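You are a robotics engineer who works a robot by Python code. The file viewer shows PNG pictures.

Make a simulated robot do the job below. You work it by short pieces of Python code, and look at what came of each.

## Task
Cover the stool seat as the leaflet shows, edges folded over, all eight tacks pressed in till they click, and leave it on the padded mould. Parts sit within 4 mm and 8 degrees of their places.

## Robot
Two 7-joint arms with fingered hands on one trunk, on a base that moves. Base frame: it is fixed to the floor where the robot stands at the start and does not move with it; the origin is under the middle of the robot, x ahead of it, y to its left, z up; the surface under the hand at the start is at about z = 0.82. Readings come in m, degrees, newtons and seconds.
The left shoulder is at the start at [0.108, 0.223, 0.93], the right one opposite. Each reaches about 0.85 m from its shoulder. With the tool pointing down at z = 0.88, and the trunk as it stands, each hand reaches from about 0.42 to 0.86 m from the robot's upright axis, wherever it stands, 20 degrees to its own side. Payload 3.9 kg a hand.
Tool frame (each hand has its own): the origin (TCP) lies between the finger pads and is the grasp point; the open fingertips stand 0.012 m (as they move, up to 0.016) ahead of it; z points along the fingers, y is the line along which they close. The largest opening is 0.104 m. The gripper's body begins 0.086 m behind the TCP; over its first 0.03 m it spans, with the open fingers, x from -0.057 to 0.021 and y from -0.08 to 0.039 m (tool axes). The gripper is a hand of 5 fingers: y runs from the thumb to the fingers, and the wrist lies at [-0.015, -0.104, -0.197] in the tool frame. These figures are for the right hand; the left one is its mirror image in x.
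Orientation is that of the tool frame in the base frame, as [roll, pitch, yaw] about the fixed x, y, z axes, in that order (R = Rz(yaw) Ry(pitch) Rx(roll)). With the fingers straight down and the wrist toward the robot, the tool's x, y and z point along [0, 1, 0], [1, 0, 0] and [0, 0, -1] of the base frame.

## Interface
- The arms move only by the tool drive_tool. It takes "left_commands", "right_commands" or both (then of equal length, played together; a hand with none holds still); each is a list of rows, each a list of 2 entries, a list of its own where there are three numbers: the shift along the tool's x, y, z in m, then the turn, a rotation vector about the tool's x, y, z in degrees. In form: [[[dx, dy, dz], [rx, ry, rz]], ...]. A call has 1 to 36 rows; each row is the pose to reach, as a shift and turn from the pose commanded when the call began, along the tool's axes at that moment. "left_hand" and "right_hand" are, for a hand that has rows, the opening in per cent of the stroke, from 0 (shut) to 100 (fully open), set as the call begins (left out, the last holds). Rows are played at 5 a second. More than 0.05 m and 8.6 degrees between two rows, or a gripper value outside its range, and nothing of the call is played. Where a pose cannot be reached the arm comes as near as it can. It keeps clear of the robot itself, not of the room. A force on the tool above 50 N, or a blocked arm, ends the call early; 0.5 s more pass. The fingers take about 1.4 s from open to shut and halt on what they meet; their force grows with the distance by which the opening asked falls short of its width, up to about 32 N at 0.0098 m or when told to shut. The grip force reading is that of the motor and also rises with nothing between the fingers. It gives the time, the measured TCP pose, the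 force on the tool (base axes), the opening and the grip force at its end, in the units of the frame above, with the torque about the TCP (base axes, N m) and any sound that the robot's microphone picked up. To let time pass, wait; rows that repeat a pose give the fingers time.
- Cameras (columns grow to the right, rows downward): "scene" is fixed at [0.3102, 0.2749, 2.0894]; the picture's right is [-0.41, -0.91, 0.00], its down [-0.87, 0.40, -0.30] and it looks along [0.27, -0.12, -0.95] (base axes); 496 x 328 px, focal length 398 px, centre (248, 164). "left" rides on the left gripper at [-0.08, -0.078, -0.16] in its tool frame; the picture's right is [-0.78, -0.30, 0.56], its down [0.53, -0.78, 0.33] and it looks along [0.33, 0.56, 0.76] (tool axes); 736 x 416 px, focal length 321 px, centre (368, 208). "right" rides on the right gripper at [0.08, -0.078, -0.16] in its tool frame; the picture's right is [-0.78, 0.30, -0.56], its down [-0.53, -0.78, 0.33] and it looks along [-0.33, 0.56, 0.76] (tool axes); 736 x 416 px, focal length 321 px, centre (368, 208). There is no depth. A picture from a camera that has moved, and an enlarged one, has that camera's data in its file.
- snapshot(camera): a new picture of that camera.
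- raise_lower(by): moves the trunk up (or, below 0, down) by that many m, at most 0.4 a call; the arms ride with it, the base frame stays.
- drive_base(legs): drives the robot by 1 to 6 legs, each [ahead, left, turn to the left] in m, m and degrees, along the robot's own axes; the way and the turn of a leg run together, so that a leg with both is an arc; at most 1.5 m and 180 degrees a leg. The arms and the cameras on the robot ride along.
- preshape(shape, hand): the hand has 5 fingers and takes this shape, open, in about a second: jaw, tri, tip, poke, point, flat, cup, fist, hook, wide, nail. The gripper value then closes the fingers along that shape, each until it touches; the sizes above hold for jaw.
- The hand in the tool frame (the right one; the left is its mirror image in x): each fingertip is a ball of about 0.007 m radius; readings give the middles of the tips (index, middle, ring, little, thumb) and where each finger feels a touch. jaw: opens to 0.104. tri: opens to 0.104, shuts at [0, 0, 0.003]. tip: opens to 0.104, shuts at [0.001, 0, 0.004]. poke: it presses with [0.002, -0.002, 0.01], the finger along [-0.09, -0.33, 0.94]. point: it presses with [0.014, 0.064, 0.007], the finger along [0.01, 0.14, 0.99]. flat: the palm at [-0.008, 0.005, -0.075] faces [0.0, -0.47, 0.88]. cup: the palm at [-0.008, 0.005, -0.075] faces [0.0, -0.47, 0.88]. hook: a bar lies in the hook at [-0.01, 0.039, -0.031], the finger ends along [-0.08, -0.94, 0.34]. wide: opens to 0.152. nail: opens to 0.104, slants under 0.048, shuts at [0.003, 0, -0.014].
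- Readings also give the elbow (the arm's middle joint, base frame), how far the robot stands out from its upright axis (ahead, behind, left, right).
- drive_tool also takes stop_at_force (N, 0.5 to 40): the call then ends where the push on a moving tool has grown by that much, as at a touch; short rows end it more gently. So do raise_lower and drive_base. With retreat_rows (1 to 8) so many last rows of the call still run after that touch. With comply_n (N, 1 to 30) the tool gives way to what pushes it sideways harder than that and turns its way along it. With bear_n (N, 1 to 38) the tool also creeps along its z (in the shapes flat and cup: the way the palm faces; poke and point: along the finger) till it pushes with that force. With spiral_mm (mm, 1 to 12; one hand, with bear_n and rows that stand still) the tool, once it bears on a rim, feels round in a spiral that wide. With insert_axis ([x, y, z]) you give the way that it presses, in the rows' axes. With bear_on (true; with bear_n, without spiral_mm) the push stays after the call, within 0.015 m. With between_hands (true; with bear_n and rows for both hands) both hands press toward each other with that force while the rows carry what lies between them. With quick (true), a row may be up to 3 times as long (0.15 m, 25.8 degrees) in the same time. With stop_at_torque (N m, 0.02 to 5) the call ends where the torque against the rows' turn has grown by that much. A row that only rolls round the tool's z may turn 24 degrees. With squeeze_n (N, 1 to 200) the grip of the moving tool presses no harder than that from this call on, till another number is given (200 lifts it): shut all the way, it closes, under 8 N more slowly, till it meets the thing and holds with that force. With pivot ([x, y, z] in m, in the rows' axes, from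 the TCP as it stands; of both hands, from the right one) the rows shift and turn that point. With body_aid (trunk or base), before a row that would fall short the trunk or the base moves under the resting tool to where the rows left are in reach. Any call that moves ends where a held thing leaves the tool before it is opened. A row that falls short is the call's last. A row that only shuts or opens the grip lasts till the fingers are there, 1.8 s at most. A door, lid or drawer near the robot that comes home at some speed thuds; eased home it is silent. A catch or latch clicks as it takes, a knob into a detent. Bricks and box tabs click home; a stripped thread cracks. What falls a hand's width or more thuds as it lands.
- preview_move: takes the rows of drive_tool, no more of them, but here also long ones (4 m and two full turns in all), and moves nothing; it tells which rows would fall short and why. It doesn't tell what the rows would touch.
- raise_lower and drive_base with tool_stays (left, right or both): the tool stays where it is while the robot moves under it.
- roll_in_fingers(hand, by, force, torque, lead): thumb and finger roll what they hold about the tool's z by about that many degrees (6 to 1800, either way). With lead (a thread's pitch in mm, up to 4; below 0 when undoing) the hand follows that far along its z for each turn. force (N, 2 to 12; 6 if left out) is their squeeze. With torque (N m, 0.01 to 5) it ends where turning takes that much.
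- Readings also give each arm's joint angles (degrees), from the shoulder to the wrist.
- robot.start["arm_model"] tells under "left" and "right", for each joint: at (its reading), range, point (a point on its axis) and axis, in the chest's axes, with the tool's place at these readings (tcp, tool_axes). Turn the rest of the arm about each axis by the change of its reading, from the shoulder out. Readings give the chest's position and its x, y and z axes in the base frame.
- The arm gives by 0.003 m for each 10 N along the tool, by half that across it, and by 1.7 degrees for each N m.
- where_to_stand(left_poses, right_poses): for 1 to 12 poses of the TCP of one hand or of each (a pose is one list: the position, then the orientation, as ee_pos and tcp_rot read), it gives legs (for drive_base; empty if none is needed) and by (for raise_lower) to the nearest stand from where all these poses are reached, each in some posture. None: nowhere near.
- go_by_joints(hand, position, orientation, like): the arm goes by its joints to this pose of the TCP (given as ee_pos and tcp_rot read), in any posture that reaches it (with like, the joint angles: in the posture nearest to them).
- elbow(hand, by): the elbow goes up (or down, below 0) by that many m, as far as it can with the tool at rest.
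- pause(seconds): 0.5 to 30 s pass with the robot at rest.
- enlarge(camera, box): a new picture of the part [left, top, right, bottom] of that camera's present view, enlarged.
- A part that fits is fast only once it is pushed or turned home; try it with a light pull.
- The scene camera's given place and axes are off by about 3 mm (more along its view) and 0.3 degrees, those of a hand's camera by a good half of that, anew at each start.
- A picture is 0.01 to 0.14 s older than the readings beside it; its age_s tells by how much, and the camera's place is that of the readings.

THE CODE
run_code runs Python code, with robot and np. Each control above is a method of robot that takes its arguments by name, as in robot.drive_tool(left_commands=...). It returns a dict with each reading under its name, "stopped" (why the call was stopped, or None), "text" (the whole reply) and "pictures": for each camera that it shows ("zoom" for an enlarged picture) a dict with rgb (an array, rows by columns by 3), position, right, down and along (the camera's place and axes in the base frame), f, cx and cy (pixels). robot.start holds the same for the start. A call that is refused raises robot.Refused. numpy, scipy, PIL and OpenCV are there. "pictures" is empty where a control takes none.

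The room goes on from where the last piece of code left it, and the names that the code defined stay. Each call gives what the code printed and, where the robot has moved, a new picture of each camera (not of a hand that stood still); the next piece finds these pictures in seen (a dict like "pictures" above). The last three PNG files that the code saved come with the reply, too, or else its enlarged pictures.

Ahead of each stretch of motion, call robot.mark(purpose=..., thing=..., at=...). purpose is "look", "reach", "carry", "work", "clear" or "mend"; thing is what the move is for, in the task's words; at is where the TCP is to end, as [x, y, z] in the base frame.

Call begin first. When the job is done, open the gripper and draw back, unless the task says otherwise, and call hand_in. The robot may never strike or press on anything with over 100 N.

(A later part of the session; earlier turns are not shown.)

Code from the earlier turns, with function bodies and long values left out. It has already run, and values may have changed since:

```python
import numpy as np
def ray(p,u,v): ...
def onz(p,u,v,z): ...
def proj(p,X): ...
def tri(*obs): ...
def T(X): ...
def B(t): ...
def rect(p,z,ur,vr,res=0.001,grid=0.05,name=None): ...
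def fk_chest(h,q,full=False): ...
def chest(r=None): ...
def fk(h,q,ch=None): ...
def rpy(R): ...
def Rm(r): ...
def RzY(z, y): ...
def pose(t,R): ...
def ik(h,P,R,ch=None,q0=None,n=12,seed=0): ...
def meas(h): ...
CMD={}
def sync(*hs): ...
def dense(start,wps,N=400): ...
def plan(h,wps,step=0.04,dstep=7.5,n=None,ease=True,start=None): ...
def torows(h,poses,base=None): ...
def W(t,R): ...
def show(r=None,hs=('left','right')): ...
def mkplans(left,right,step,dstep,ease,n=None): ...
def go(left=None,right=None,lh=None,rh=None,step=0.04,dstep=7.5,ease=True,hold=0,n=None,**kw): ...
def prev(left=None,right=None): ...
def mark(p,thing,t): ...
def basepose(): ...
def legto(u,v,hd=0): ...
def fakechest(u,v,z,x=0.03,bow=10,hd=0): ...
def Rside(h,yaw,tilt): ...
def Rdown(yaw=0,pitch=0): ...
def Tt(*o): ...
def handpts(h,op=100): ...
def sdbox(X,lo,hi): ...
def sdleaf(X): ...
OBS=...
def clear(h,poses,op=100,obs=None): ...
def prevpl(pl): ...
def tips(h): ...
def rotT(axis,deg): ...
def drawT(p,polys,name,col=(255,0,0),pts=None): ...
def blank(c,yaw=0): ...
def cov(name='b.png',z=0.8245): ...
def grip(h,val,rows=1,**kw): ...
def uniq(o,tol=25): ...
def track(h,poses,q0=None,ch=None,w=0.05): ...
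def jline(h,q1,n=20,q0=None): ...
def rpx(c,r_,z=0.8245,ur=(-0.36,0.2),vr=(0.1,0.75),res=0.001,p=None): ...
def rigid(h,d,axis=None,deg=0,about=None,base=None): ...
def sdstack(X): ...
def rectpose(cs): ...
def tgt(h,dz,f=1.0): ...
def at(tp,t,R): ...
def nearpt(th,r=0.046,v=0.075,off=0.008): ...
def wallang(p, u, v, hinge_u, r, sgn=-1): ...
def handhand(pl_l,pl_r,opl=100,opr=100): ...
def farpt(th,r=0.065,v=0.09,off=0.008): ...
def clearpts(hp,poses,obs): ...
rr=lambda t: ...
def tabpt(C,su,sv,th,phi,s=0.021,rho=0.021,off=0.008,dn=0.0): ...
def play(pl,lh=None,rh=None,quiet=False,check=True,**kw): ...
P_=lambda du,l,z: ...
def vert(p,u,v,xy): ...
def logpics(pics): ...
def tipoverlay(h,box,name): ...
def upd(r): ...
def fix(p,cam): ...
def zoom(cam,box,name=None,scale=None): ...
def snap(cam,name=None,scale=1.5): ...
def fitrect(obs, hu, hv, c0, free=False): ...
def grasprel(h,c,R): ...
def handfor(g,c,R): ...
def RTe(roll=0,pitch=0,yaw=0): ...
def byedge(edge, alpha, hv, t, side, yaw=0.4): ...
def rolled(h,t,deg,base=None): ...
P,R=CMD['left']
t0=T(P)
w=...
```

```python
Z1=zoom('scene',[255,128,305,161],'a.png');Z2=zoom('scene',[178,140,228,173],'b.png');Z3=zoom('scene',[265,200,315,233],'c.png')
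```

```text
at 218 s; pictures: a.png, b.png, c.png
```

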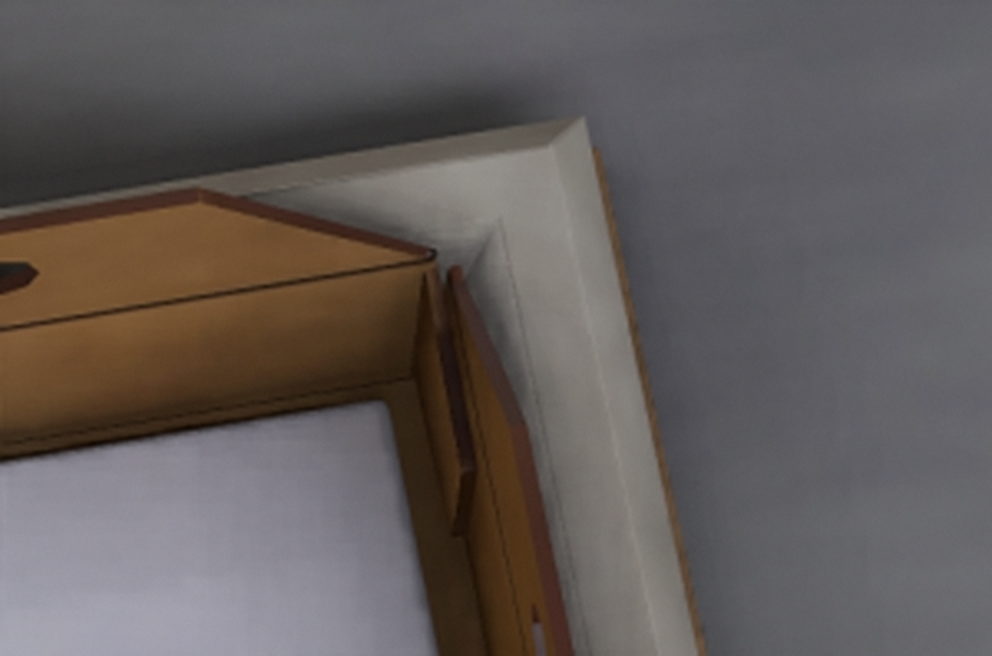

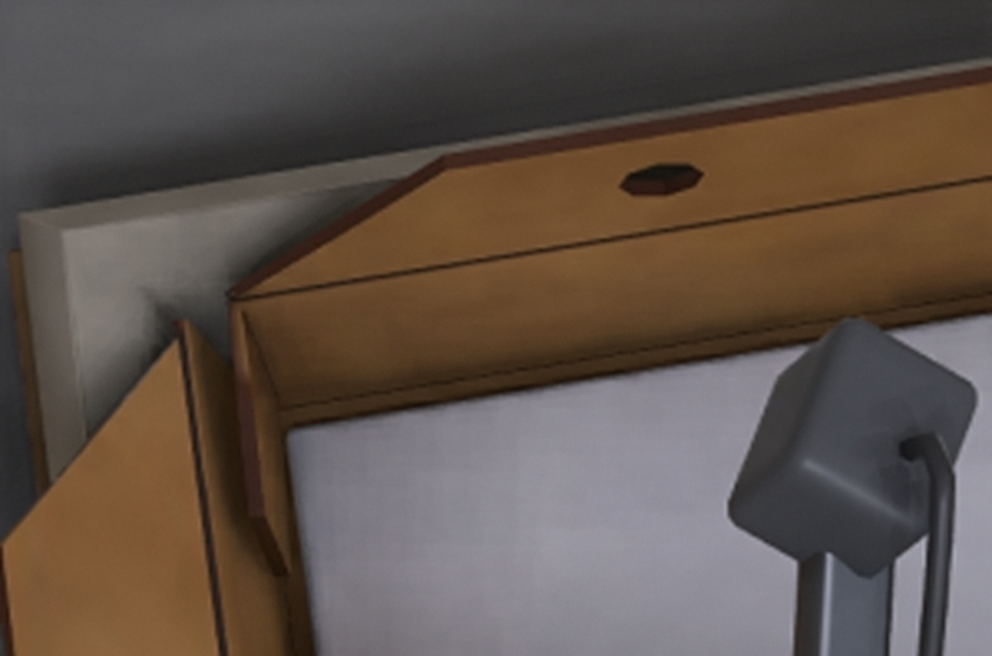

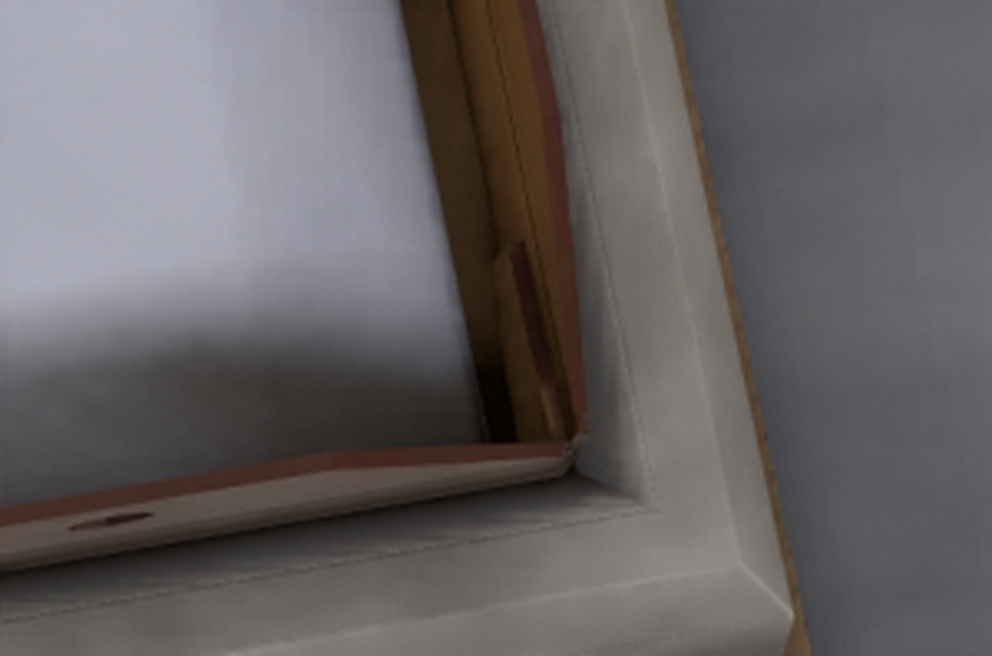

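```python
bFR=T(onz(Z1,412,379,0.835));bFL=T(onz(Z2,280,410,0.835))
wFR=T(onz(Z1,387,399,0.839));wFL=T(onz(Z2,285,429,0.839))
print(bFR,bFL,wFR,wFL,'width',np.linalg.norm(wFR-wFL))
print('offset v',((wFR+wFL)-(bFR+bFL))[1]/2,'far gap',((bFR+bFL)-(wFR+wFL))[0]/2)
print('near right edge',T(onz(Z3,488,440,0.839)),'right crease',T(onz(Z3,490,220,0.835)),T(onz(Z1,484,650,0.835)))
```

```text
[ 0.1312 -0.1415  0.835 ] [0.13   0.1411 0.835 ] [ 0.127  -0.1361  0.839 ] [0.1252 0.1403 0.839 ] width 0.27644613064943985
offset v 0.002283078081366338 far gap 0.004509182598111561
near right edge [-0.1246 -0.1373  0.839 ] right crease [-0.0893 -0.145   0.835 ] [ 0.0819 -0.1444  0.835 ]
at 218 s; pictures: none, as the robot has not moved
```

```python
sync()
mark('clear','wadding',[-0.06,0.27,1.02])
r=go(left=[rigid('left',[0,-0.012,0.025]),rigid('left',[-0.01,0.0,0.07]),rolled('left',[-0.08,0.27,1.03],-15)],lh=50)
Zs4=zoom('scene',[315,105,485,230],'a.png');Zq5=zoom('right',[150,100,470,300],'b.png')
```

```text
t=220.4 stopped: None
  left T [-0.0778  0.2731  1.0288] dcmd [ 2.2  3.1 -1.2] 0.2deg F [ 0.  -0.4 -0.2] M [-0.01 -0.01 -0.02] w 0.0517 g 0.0 q [ 69  83 -44  96  67 -96  98]
  > left joints allow a turn about the tool's z of: [170.0, -90.0]
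at 220 s; pictures: scene, left, a.png, b.png
```

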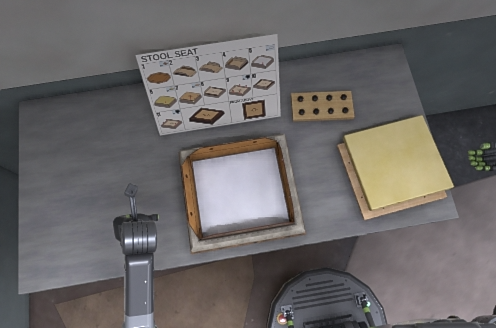

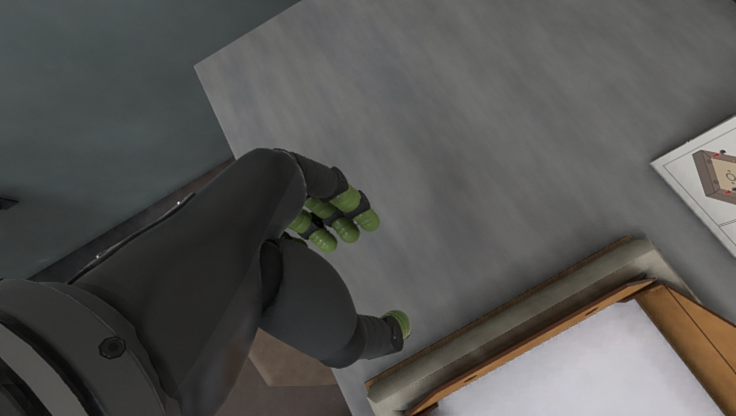

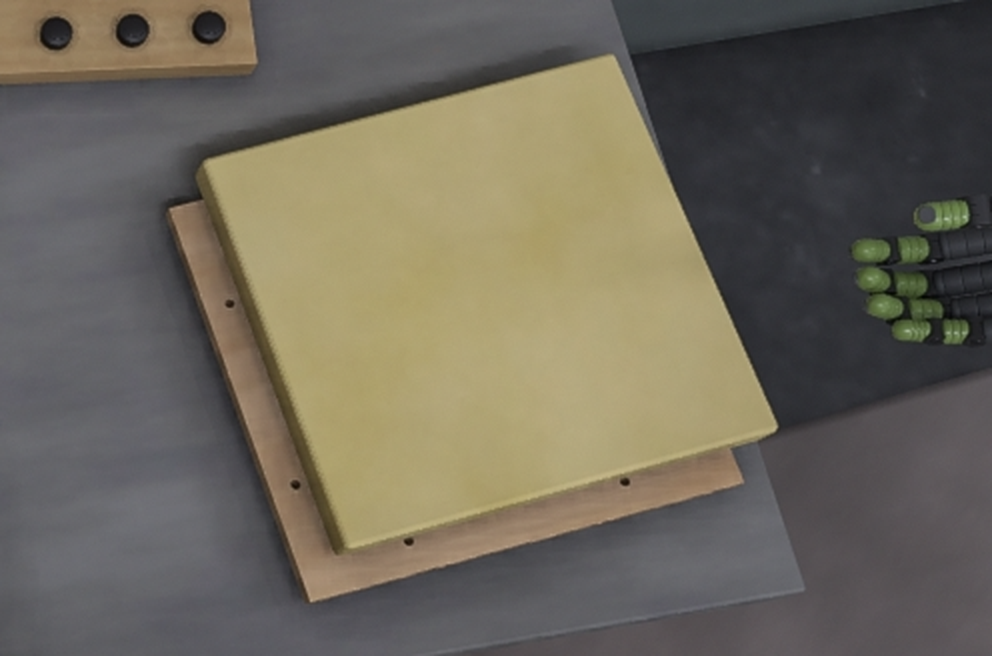

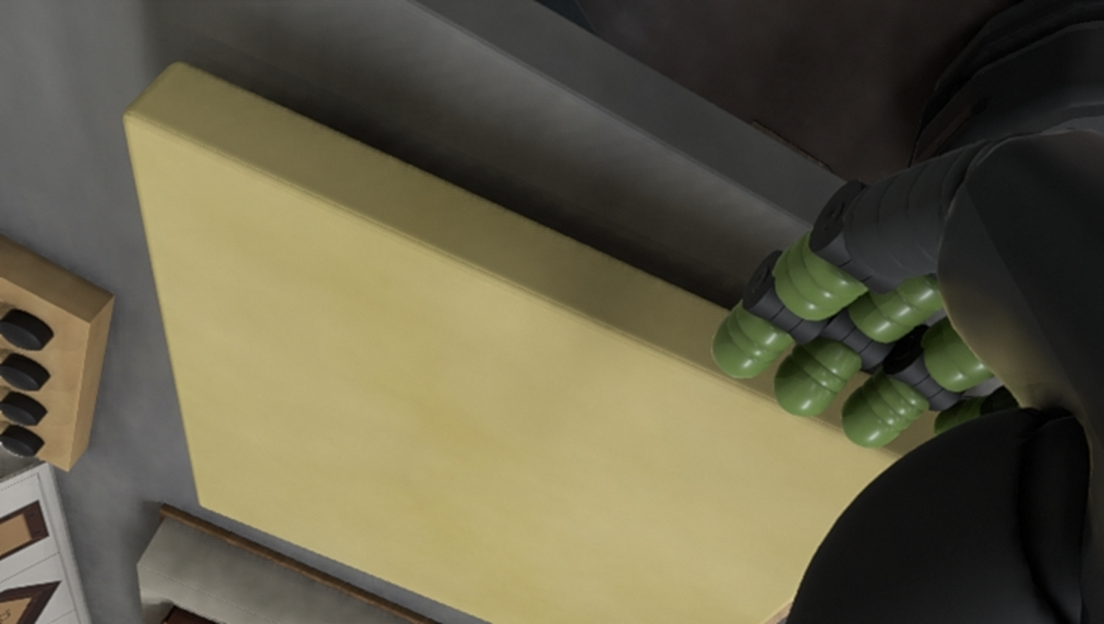

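```python
fc=np.array([T(onz(Zs4,u,v,0.873)) for u,v in((614,54),(205,159),(342,549),(778,429))]);print(fc,rectpose(fc))
print(T(onz(Zq5,122,115,0.873)),Tt((Zq5,122,115),(Zs4,614,54)),'bottom',vert(Zq5,177,59,fc[0]),vert(Zq5,122,115,fc[0]))
bc=np.array([T(onz(Zs4,u,v,0.846)) for u,v in((168,208),(311,599),(744,481))]);print(bc,np.linalg.norm(bc[0]-bc[1]),np.linalg.norm(bc[2]-bc[1]))
print('holes',np.array([T(onz(Zs4,u,v,0.846)) for u,v in((230,303),(295,485),(409,541),(625,482))]))
print('table right edge',T(onz(Zs4,803,590,0.8225)),T(onz(Zq5,600,110,0.8225)))
```

```text
[[ 0.1481 -0.6402  0.873 ]
 [ 0.1212 -0.3667  0.873 ]
 [-0.1326 -0.388   0.873 ]
 [-0.105  -0.6649  0.873 ]] (array([ 0.0079, -0.5149,  0.873 ]), np.float64(5.185072491078653), np.float64(5.6546587721432795), np.float64(0.2545195478006802), np.float64(0.2765516637738342))
[ 0.1423 -0.6377  0.873 ] (array([ 0.1447, -0.6384,  0.8744]), [0.0028, 0.0028]) bottom [ 0.1428 -0.6377  0.8474] [ 0.1424 -0.6375  0.8729]
[[ 0.102  -0.3443  0.846 ]
 [-0.1552 -0.3711  0.846 ]
 [-0.1286 -0.6494  0.846 ]] 0.25859023868973835 0.27962419519966136
holes [[ 0.0339 -0.368   0.846 ]
 [-0.0859 -0.379   0.846 ]
 [-0.1308 -0.4383  0.846 ]
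 [-0.1172 -0.5777  0.846 ]]
table right edge [-0.1967 -0.6764  0.8225] [ 0.0321 -0.6783  0.8225]
at 220 s; pictures: none, as the robot has not moved
```

```python
def settle():
    r=upd(robot.pause(seconds=0.5));sync();return r
mark('reach','foam',[0.017,-0.63,0.862])
r=upd(robot.drive_base(legs=[legto(-0.49,-0.36,0)],tool_stays='right'));r=settle();show(r);print(basepose())
Rs=Rside('right',0,40)
ftip=[0.0,0.033,0.004]
wr=[at(ftip,[0.008,-0.70,0.865],Rside('right',2,32)),at(ftip,[0.015,-0.668,0.8375],Rs)]
pl=mkplans(None,wr,0.025,6,True);prevpl(pl)
r=play(pl,rh=50);print(tips('right'))
a=zoom('right',[250,130,500,330],'a.png');b=zoom('scene',[415,125,496,180],'b.png')
```

```text
t=223.6 stopped: None
  left T [-0.0405  0.203   1.0296] dcmd [0. 0. 0.] 0.0deg F [0.  0.  0.1] M [-0.01  0.02  0.05] w 0.0517 g 0.0 q [ 69  83 -44  95  67 -96  98]
  right T [-0.0227 -0.7246  0.9507] dcmd [0. 0. 0.] 0.0deg F [-0.1 -0.1 -0.3] M [ 0.   -0.01  0.02] w 0.0628 g 0.0 q [  92   77 -102   76  -36   74  -95]
  > left_mean force: [0.21, 0.33, -0.2]
  > right_mean force: [0.03, -0.33, 0.12]
(np.float64(-0.48817127358153084), np.float64(-0.35630482428487975), -0.3000000000000007)
every row is in reach
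t=225.8 stopped: None
  right T [ 0.0151 -0.6502  0.864 ] dcmd [ 0.1 -0.3 -1.4] 0.2deg F [-0.9  0.5 -0.2] M [ 0.01 -0.01  0.  ] w 0.0518 g 0.0 q [  98   59 -110   85  -73   69  -69]
  > right joints allow a turn about the tool's z of: [80.0, -70.0]
[[ 0.0213 -0.6677  0.8358]
 [ 0.0034 -0.6688  0.8361]
 [-0.0132 -0.6708  0.8371]
 [-0.0276 -0.682   0.844 ]
 [ 0.0155 -0.6263  0.8876]]
at 226 s; pictures: scene, right, left, a.png, b.png
```

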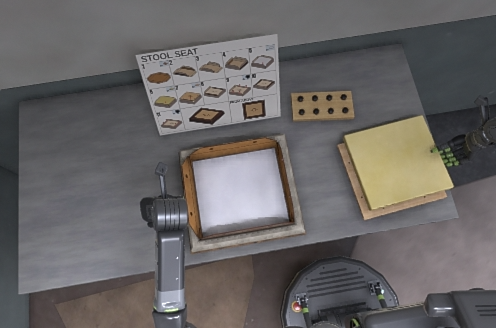

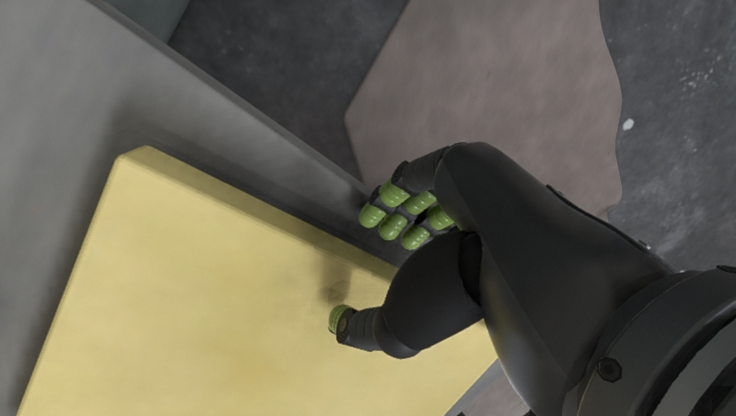

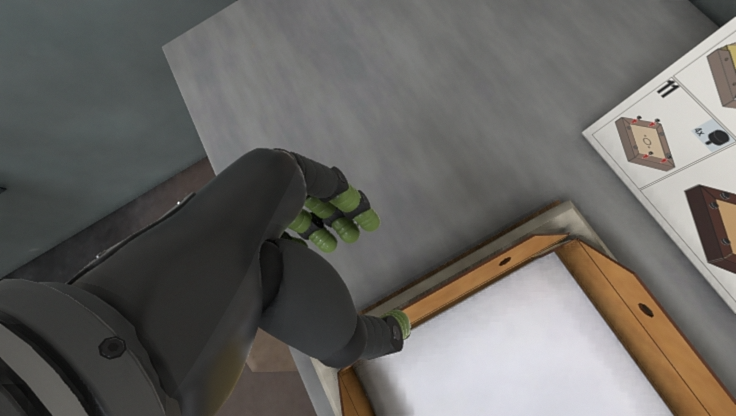

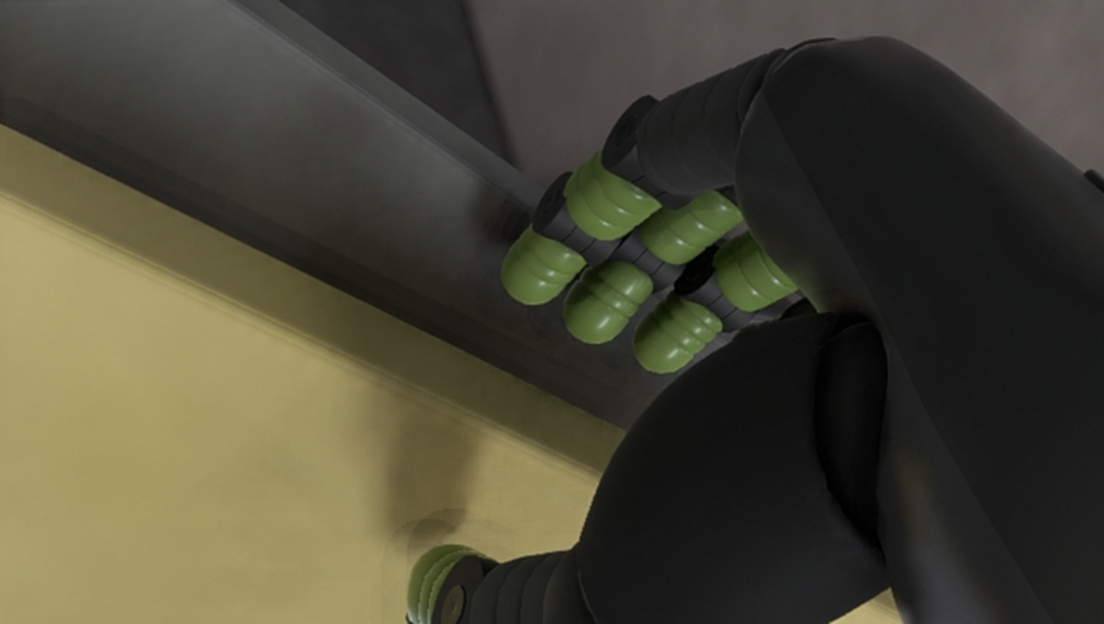

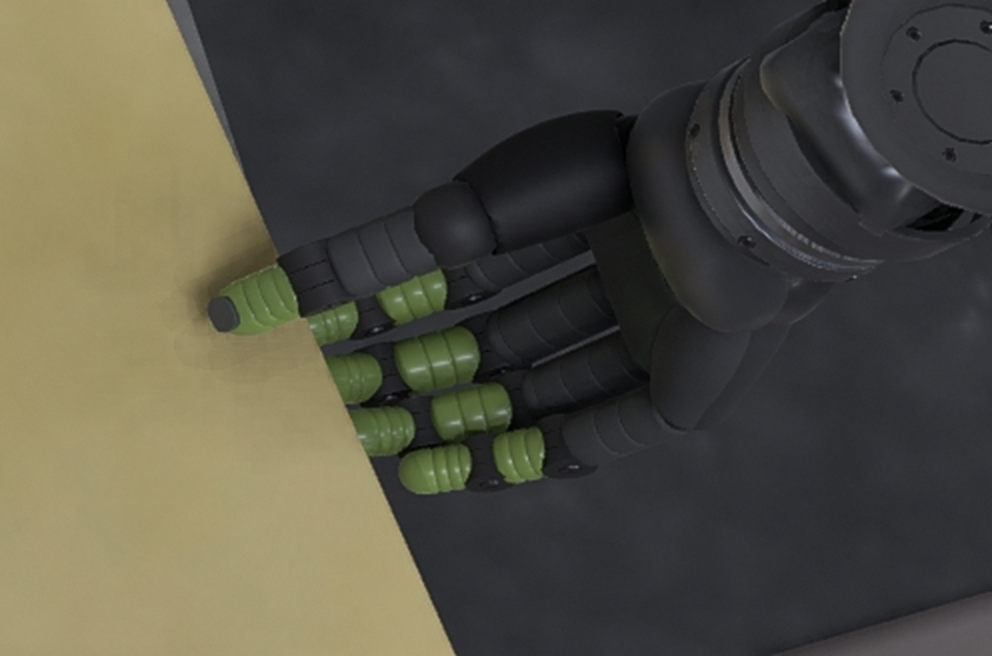

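```python
S=snap('scene','s0'); Rr=snap('right','r0'); Ll=snap('left','l0')
```

```text
Traceback (most recent call last):
  File "code113", line 1, in <module>
    S=snap('scene','s0'); Rr=snap('right','r0'); Ll=snap('left','l0')
  File "code93", line 8, in snap
    def snap(cam,name=None,scale=1.5): return fix(_snap0(cam,name,scale),cam)
                                                  ~~~~~~^^^^^^^^^^^^^^^^
  File "code25", line 6, in snap
    if name: im.save(name)
             ~~~~~~~^^^^^^
ValueError: unknown file extension:
at 226 s; pictures: none, as the robot has not moved
```

```python
print(OBS)
S=snap('scene','s0.png',2); Rr=snap('right','r0.png'); Ll=snap('left','l0.png')
```

```text
{'table': <function <lambda> at 0x7f935f8bd6c0>, 'mould': <function <lambda> at 0x7f935f8bd760>, 'leaflet': <function sdleaf at 0x7f935f8bd580>, 'stack': <function sdstack at 0x7f935f8fa0c0>, 'box': <function <lambda> at 0x7f935f8beac0>}
at 226 s; pictures: s0.png, r0.png, l0.png
```

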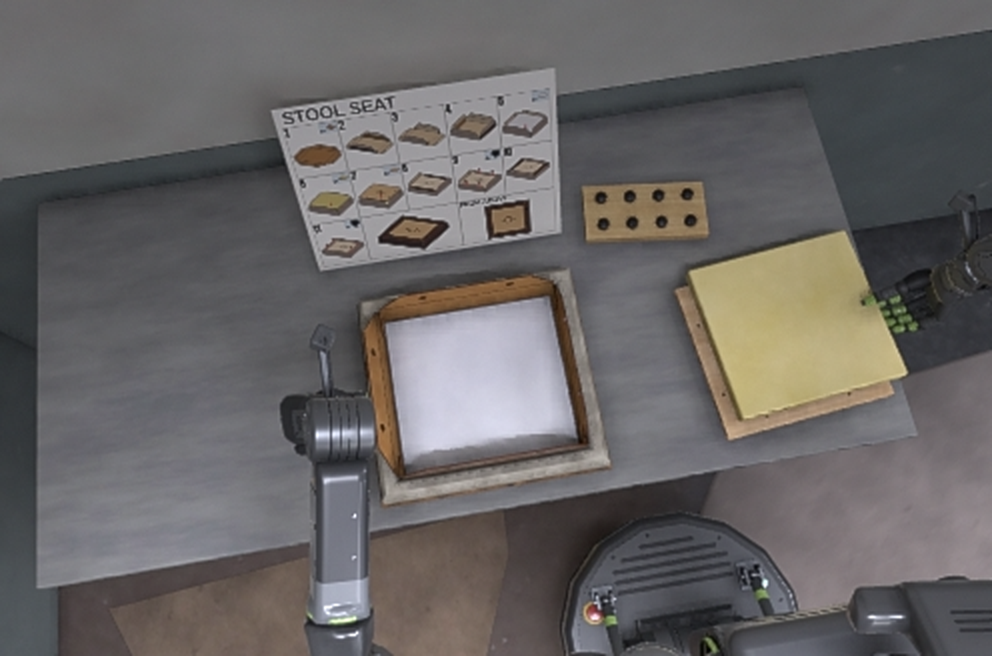

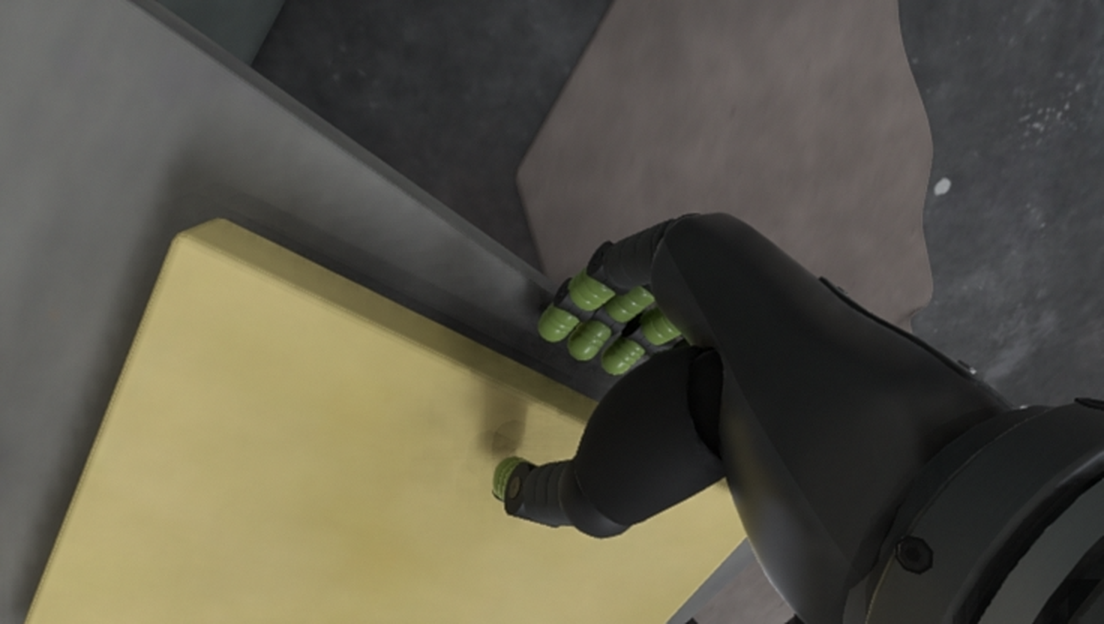

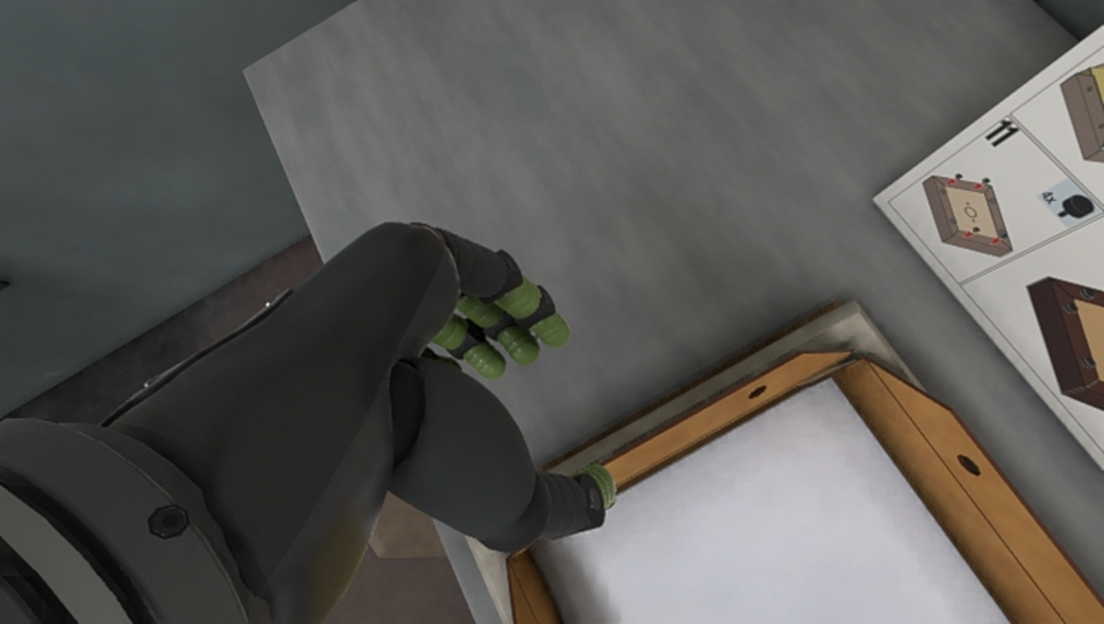

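```python
z=zoom('scene',[150,80,220,135],'lf1.png',2)
z=zoom('scene',[215,70,285,125],'lf2.png',2)
z=zoom('left',[590,60,736,300],'lf3.png',1.5)
print(tips('right'))
```

```text
[[ 0.0213 -0.6677  0.8358]
 [ 0.0034 -0.6688  0.8361]
 [-0.0132 -0.6708  0.8371]
 [-0.0276 -0.682   0.844 ]
 [ 0.0155 -0.6263  0.8876]]
at 226 s; pictures: lf1.png, lf2.png, lf3.png
```

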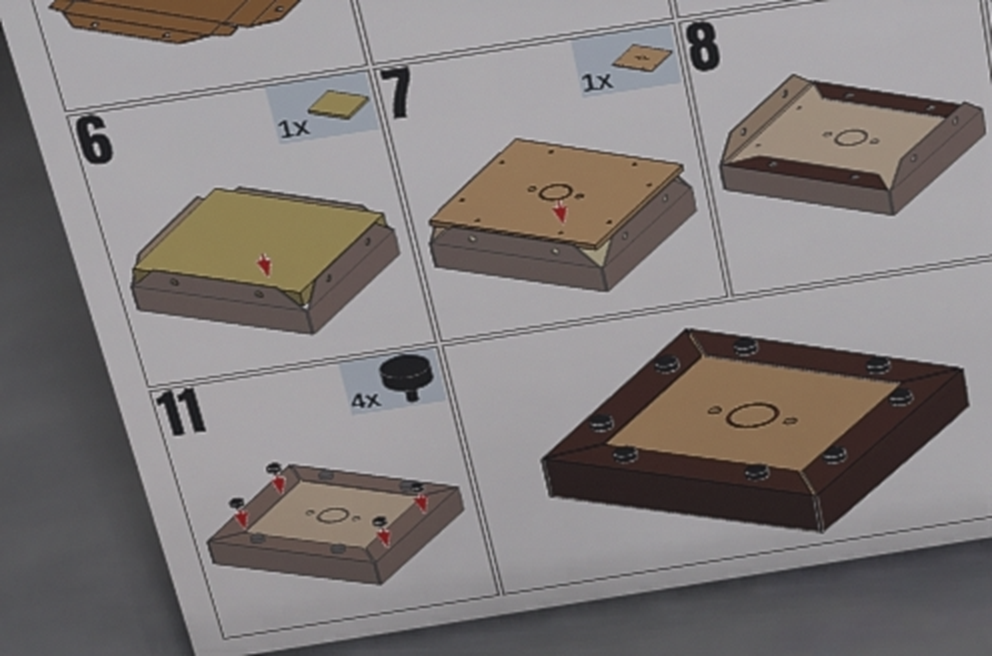

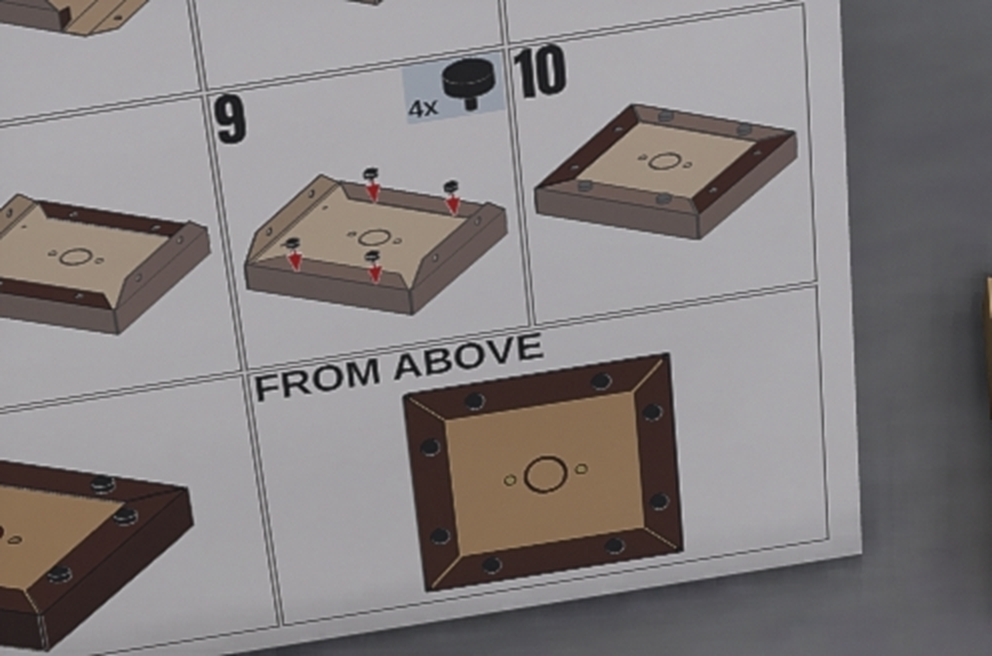

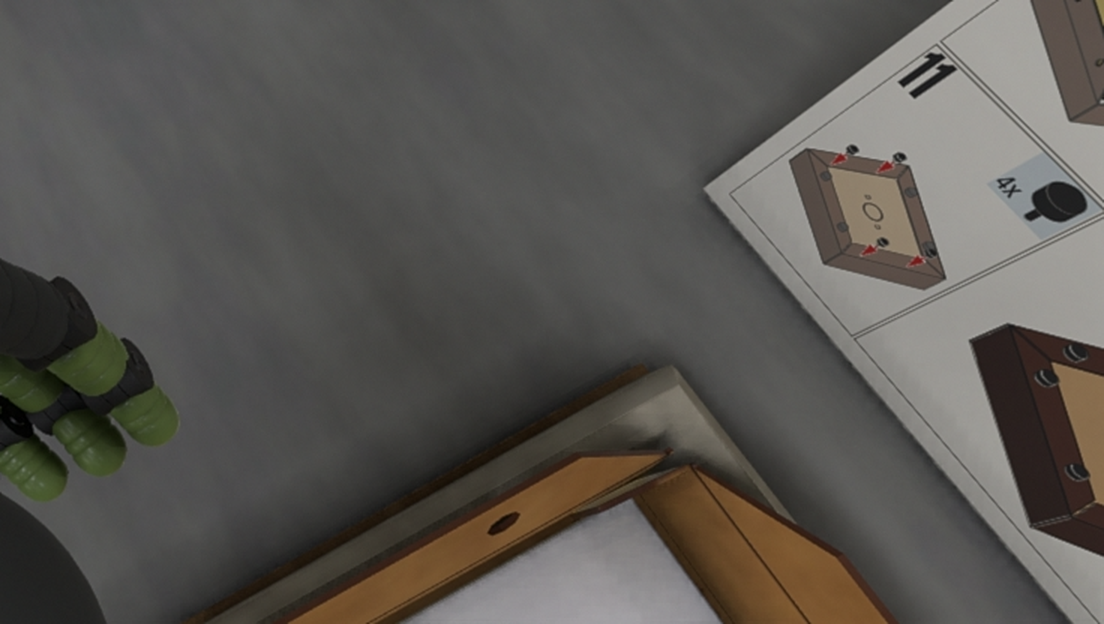

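```python
sync('right')
mark('reach','foam',[0.015,-0.628,0.864])
r=go(right=[W([0.015,-0.639,0.8645],Rs),W([0.015,-0.628,0.8645],Rs)],step=0.012,ease=False,stop_at_force=3)
print(tips('right'))
z=zoom('right',[250,150,500,330],'a.png')
```

```text
t=227.7 stopped: None
  right T [ 0.0153 -0.6256  0.8643] dcmd [ 0.3  2.4 -0.2] 0.2deg F [ 0.4 -0.1 -0.3] M [-0.03 -0.03  0.05] w 0.0519 g 0.1 q [  98   57 -110   86  -74   68  -66]
  > right_touch: [-, -, -, [-0.0434, 0.0322, -0.0079], -]
  > right joints allow a turn about the tool's z of: [80.0, -70.0]
[[ 0.0214 -0.6432  0.8361]
 [ 0.0035 -0.6442  0.8364]
 [-0.013  -0.6463  0.8374]
 [-0.0274 -0.6574  0.8443]
 [ 0.0157 -0.6017  0.8879]]
at 228 s; pictures: scene, right, a.png
```

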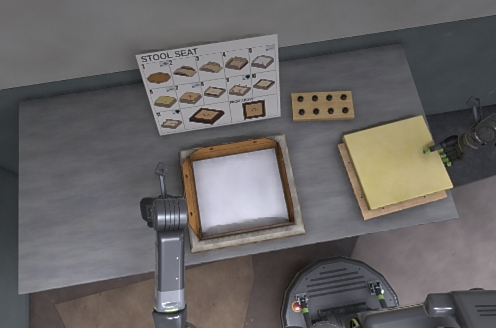

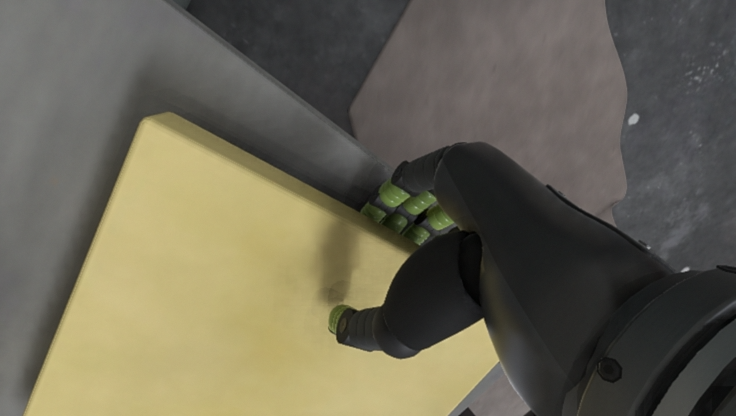

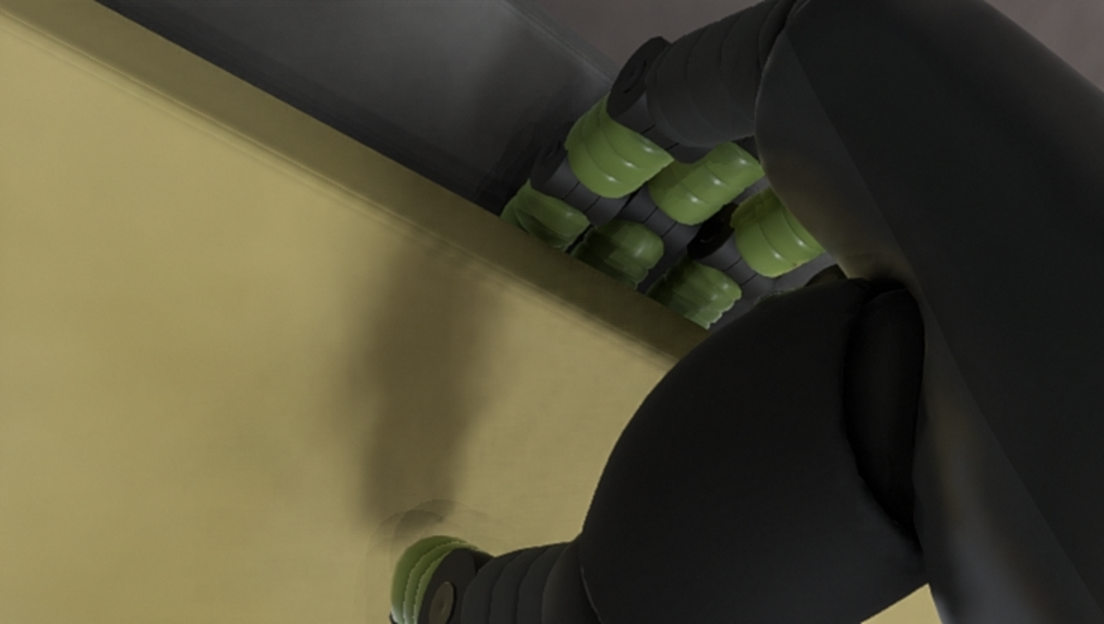

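```python
r=grip('right',0,rows=3,squeeze_n=6)
print(tips('right'))
z=zoom('right',[250,150,500,330],'a.png')
```

```text
t=229.3 stopped: None
  right T [ 0.0153 -0.6258  0.8641] dcmd [ 0.3  2.2 -0.4] 0.1deg F [-0.2 -1.5 -0.6] M [ 0.07 -0.02 -0.01] w 0.0372 g 5.7 q [  98   57 -110   86  -74   68  -66]
  > left_mean force: [-0.02, 0.15, 0.04]
  > right_mean force: [-0.19, -0.86, -0.11]
  > right_touch: [[0.0066, 0.0241, -0.0063], [-0.0143, 0.0222, 0.0085], [-0.0281, 0.023, -0.0042], -, [0.0003, -0.0221, 0.0071]]
  > right joints allow a turn about the tool's z of: [80.0, -70.0]
[[ 0.021  -0.6387  0.8432]
 [ 0.0042 -0.6391  0.8421]
 [-0.0131 -0.6421  0.844 ]
 [-0.027  -0.6605  0.841 ]
 [ 0.015  -0.6063  0.8833]]
at 229 s; pictures: scene, right, a.png
```

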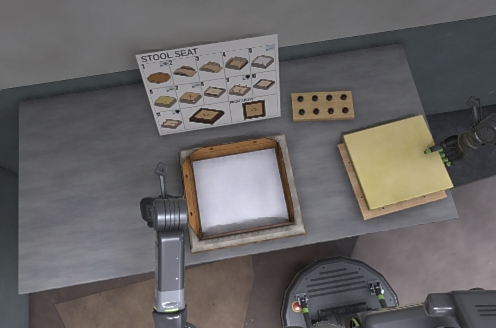

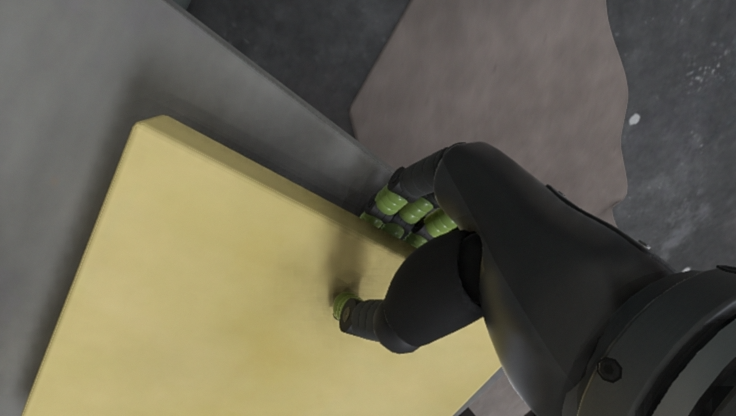

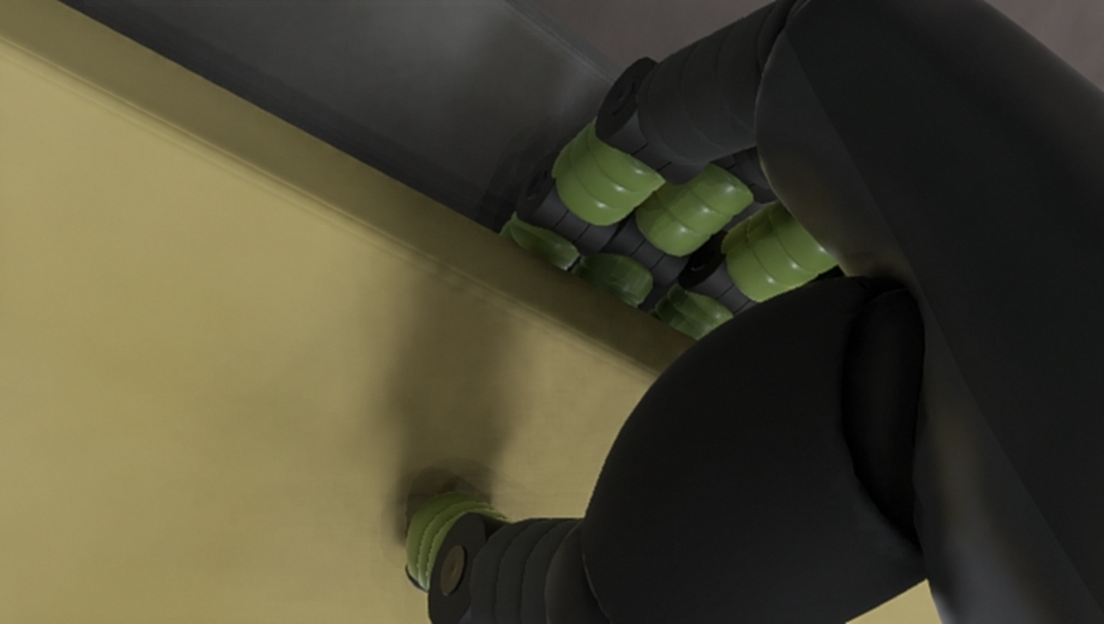

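```python
sync('right')
d=0.058*np.array([np.sin(np.radians(5.4)),-np.cos(np.radians(5.4)),0])+[0,0,0.001]
tgt=rigid('right',d)
mark('work','foam',T(tgt[0]))
r=go(right=[tgt],step=0.016)
print(tips('right'))
Sf=zoom('scene',[330,100,480,230],'a.png')
Rf=snap('right','b.png')
```

```text
t=231.0 stopped: None
  right T [ 0.0217 -0.6842  0.8657] dcmd [ 0.9 -0.7  0.6] 0.1deg F [ 0.4 -0.5  0.9] M [ 0.12 -0.02 -0.01] w 0.0368 g 6.0 q [  97   60 -108   79  -72   71  -76]
  > right_touch: [[0.0065, 0.0248, -0.006], [-0.0116, 0.0188, 0.0006], [-0.028, 0.023, -0.0034], -, [0.0004, -0.0217, 0.0062]]
  > right joints allow a turn about the tool's z of: [70.0, -80.0]
[[ 0.0273 -0.6971  0.8448]
 [ 0.0104 -0.6966  0.8444]
 [-0.0065 -0.7007  0.8454]
 [-0.0207 -0.7189  0.8425]
 [ 0.0213 -0.6648  0.8849]]
at 231 s; pictures: scene, right, a.png, b.png
```

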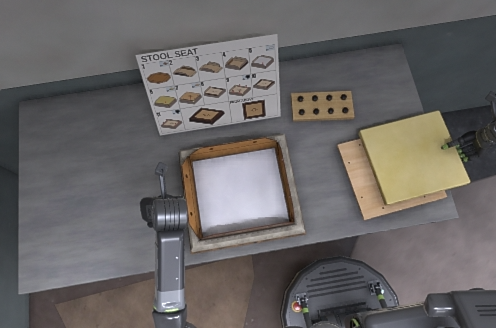

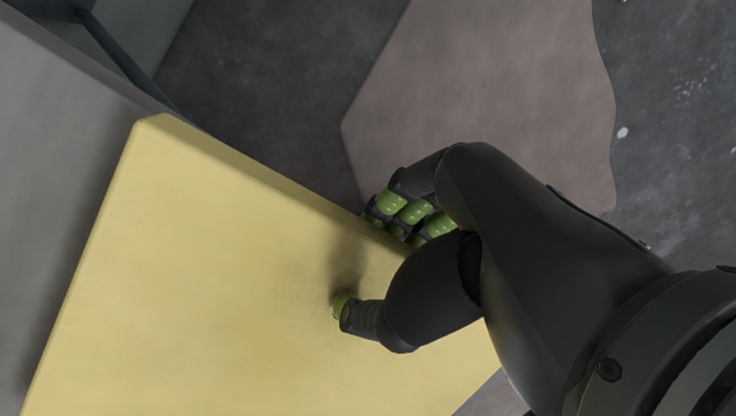

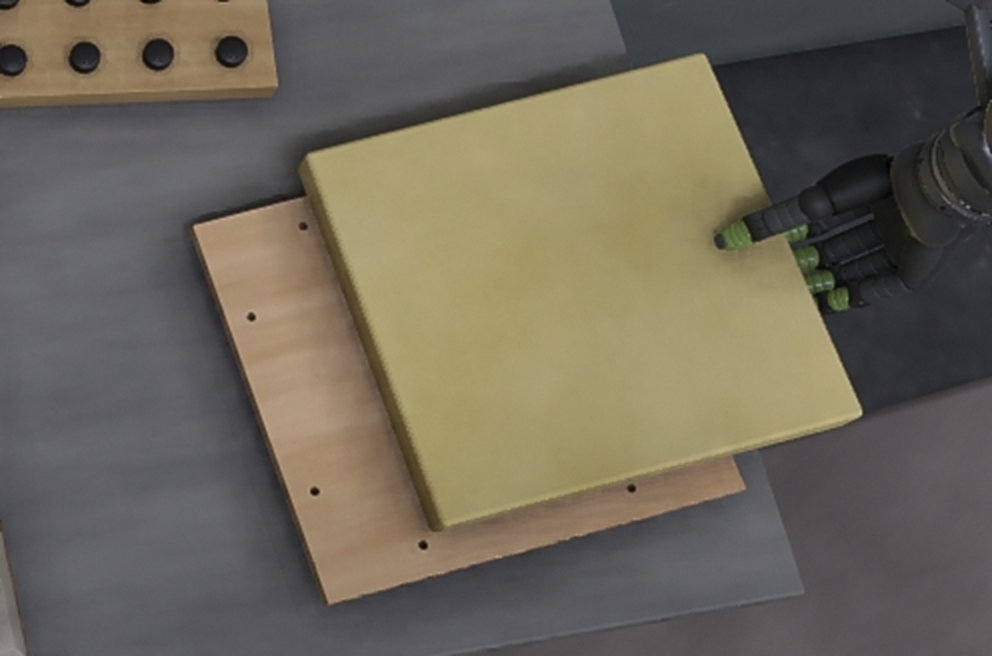

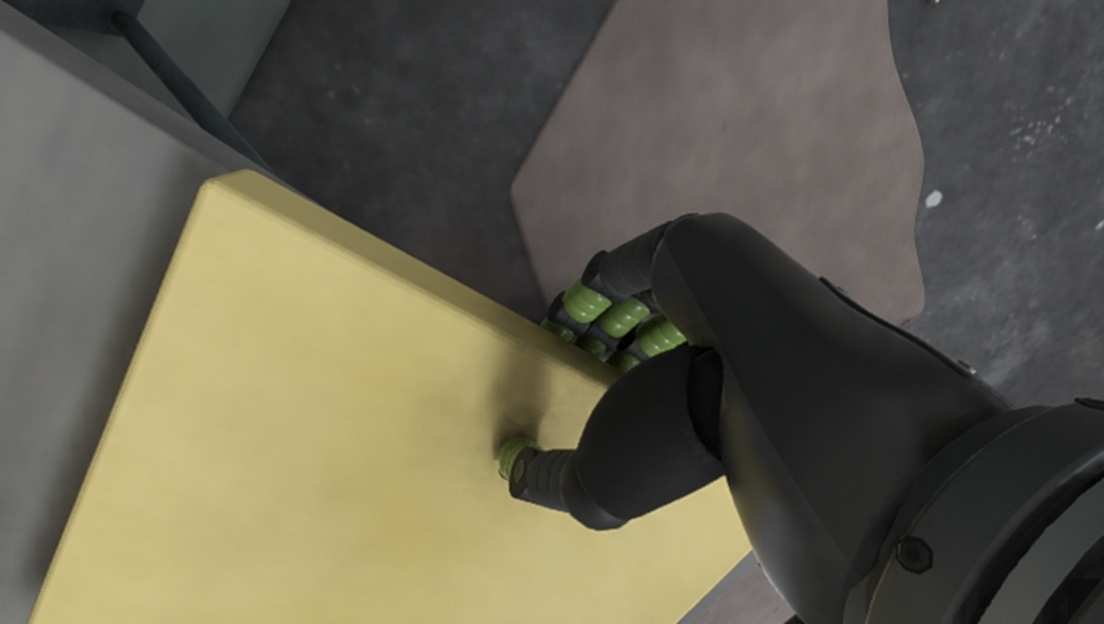

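```python
c,R=fitrect([(Sf,707,55,(1,-1)),(Sf,307,154,(1,1)),(Sf,443,526,(-1,1)),(Sf,862,413,(-1,-1)),(Rf,203,183,(1,-1)),(Rf,248,169,(1,-1,-0.027))],0.2545/2,0.2765/2,[0.012,-0.57,0.875])
e=c+R@np.array([0,-0.2765/2,-0.0135]);print('edge mid',e)
for tilt in (8,12):
    R2=Rside('right',-5,tilt)
    wp=[W([e[0]+0.0005,e[1]+0.014,0.8625],Rside('right',-3,24)),W([e[0]+0.0005,e[1]+0.019,0.8605],R2)]
    pl={'right':plan('right',wp,0.02,6)}
    prevpl(pl); clear('right',pl['right'],45,{'table':OBS['table']})
    print([np.round(q) for _,q in track('right',pl['right'])][-1])
```

```text
centre [ 0.0111 -0.5651  0.8858] rpy [-0.22  0.79  4.63] res [-1.6  1.  -1.3 -1.1 -0.1  0.2  2.4  4.  -1.4 -1.7 -0.8 -0.6] []
edge mid [ 0.0221 -0.703   0.8729]
every row is in reach
right 7 {'table': (0.0035, 6, [0.006, 0.03, 0.004])}
[  77.   53.  -91.   48.  -43.   85. -109.]
every row is in reach
right 7 {'table': (0.0053, 6, [0.006, 0.03, 0.004])}
[  78.   54.  -92.   53.  -47.   82. -106.]
at 231 s; pictures: scene
```

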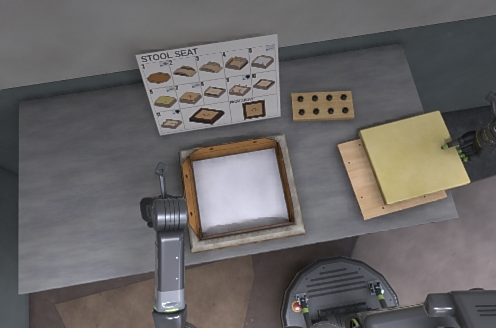

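```python
sync('right')
R2=Rside('right',-5,7)
wp=[W([0.022,-0.6865,0.864],Rside('right',-2,28)),W([0.0215,-0.686,0.8605],R2)]
mark('reach','foam',[0.0215,-0.686,0.8605])
pl={'right':[CMD['right']]*1+plan('right',wp,0.02,5.5)}
r=play(pl,rh=44)
print(tips('right'))
z=snap('right','a.png')
```

```text
t=234.3 stopped: None
  right T [ 0.0213 -0.6854  0.86  ] dcmd [-0.2  0.6 -0.5] 0.4deg F [ 0.5  1.5 -0.6] M [0.02 0.01 0.01] w 0.0453 g 0.0 q [  80   55  -99   51  -37   83 -112]
  > right joints allow a turn about the tool's z of: [30.0, -60.0]
[[ 0.028  -0.6846  0.8314]
 [ 0.0108 -0.686   0.8299]
 [-0.0058 -0.6908  0.83  ]
 [-0.0198 -0.7049  0.8296]
 [ 0.0201 -0.6786  0.8908]]
at 234 s; pictures: scene, right, a.png
```

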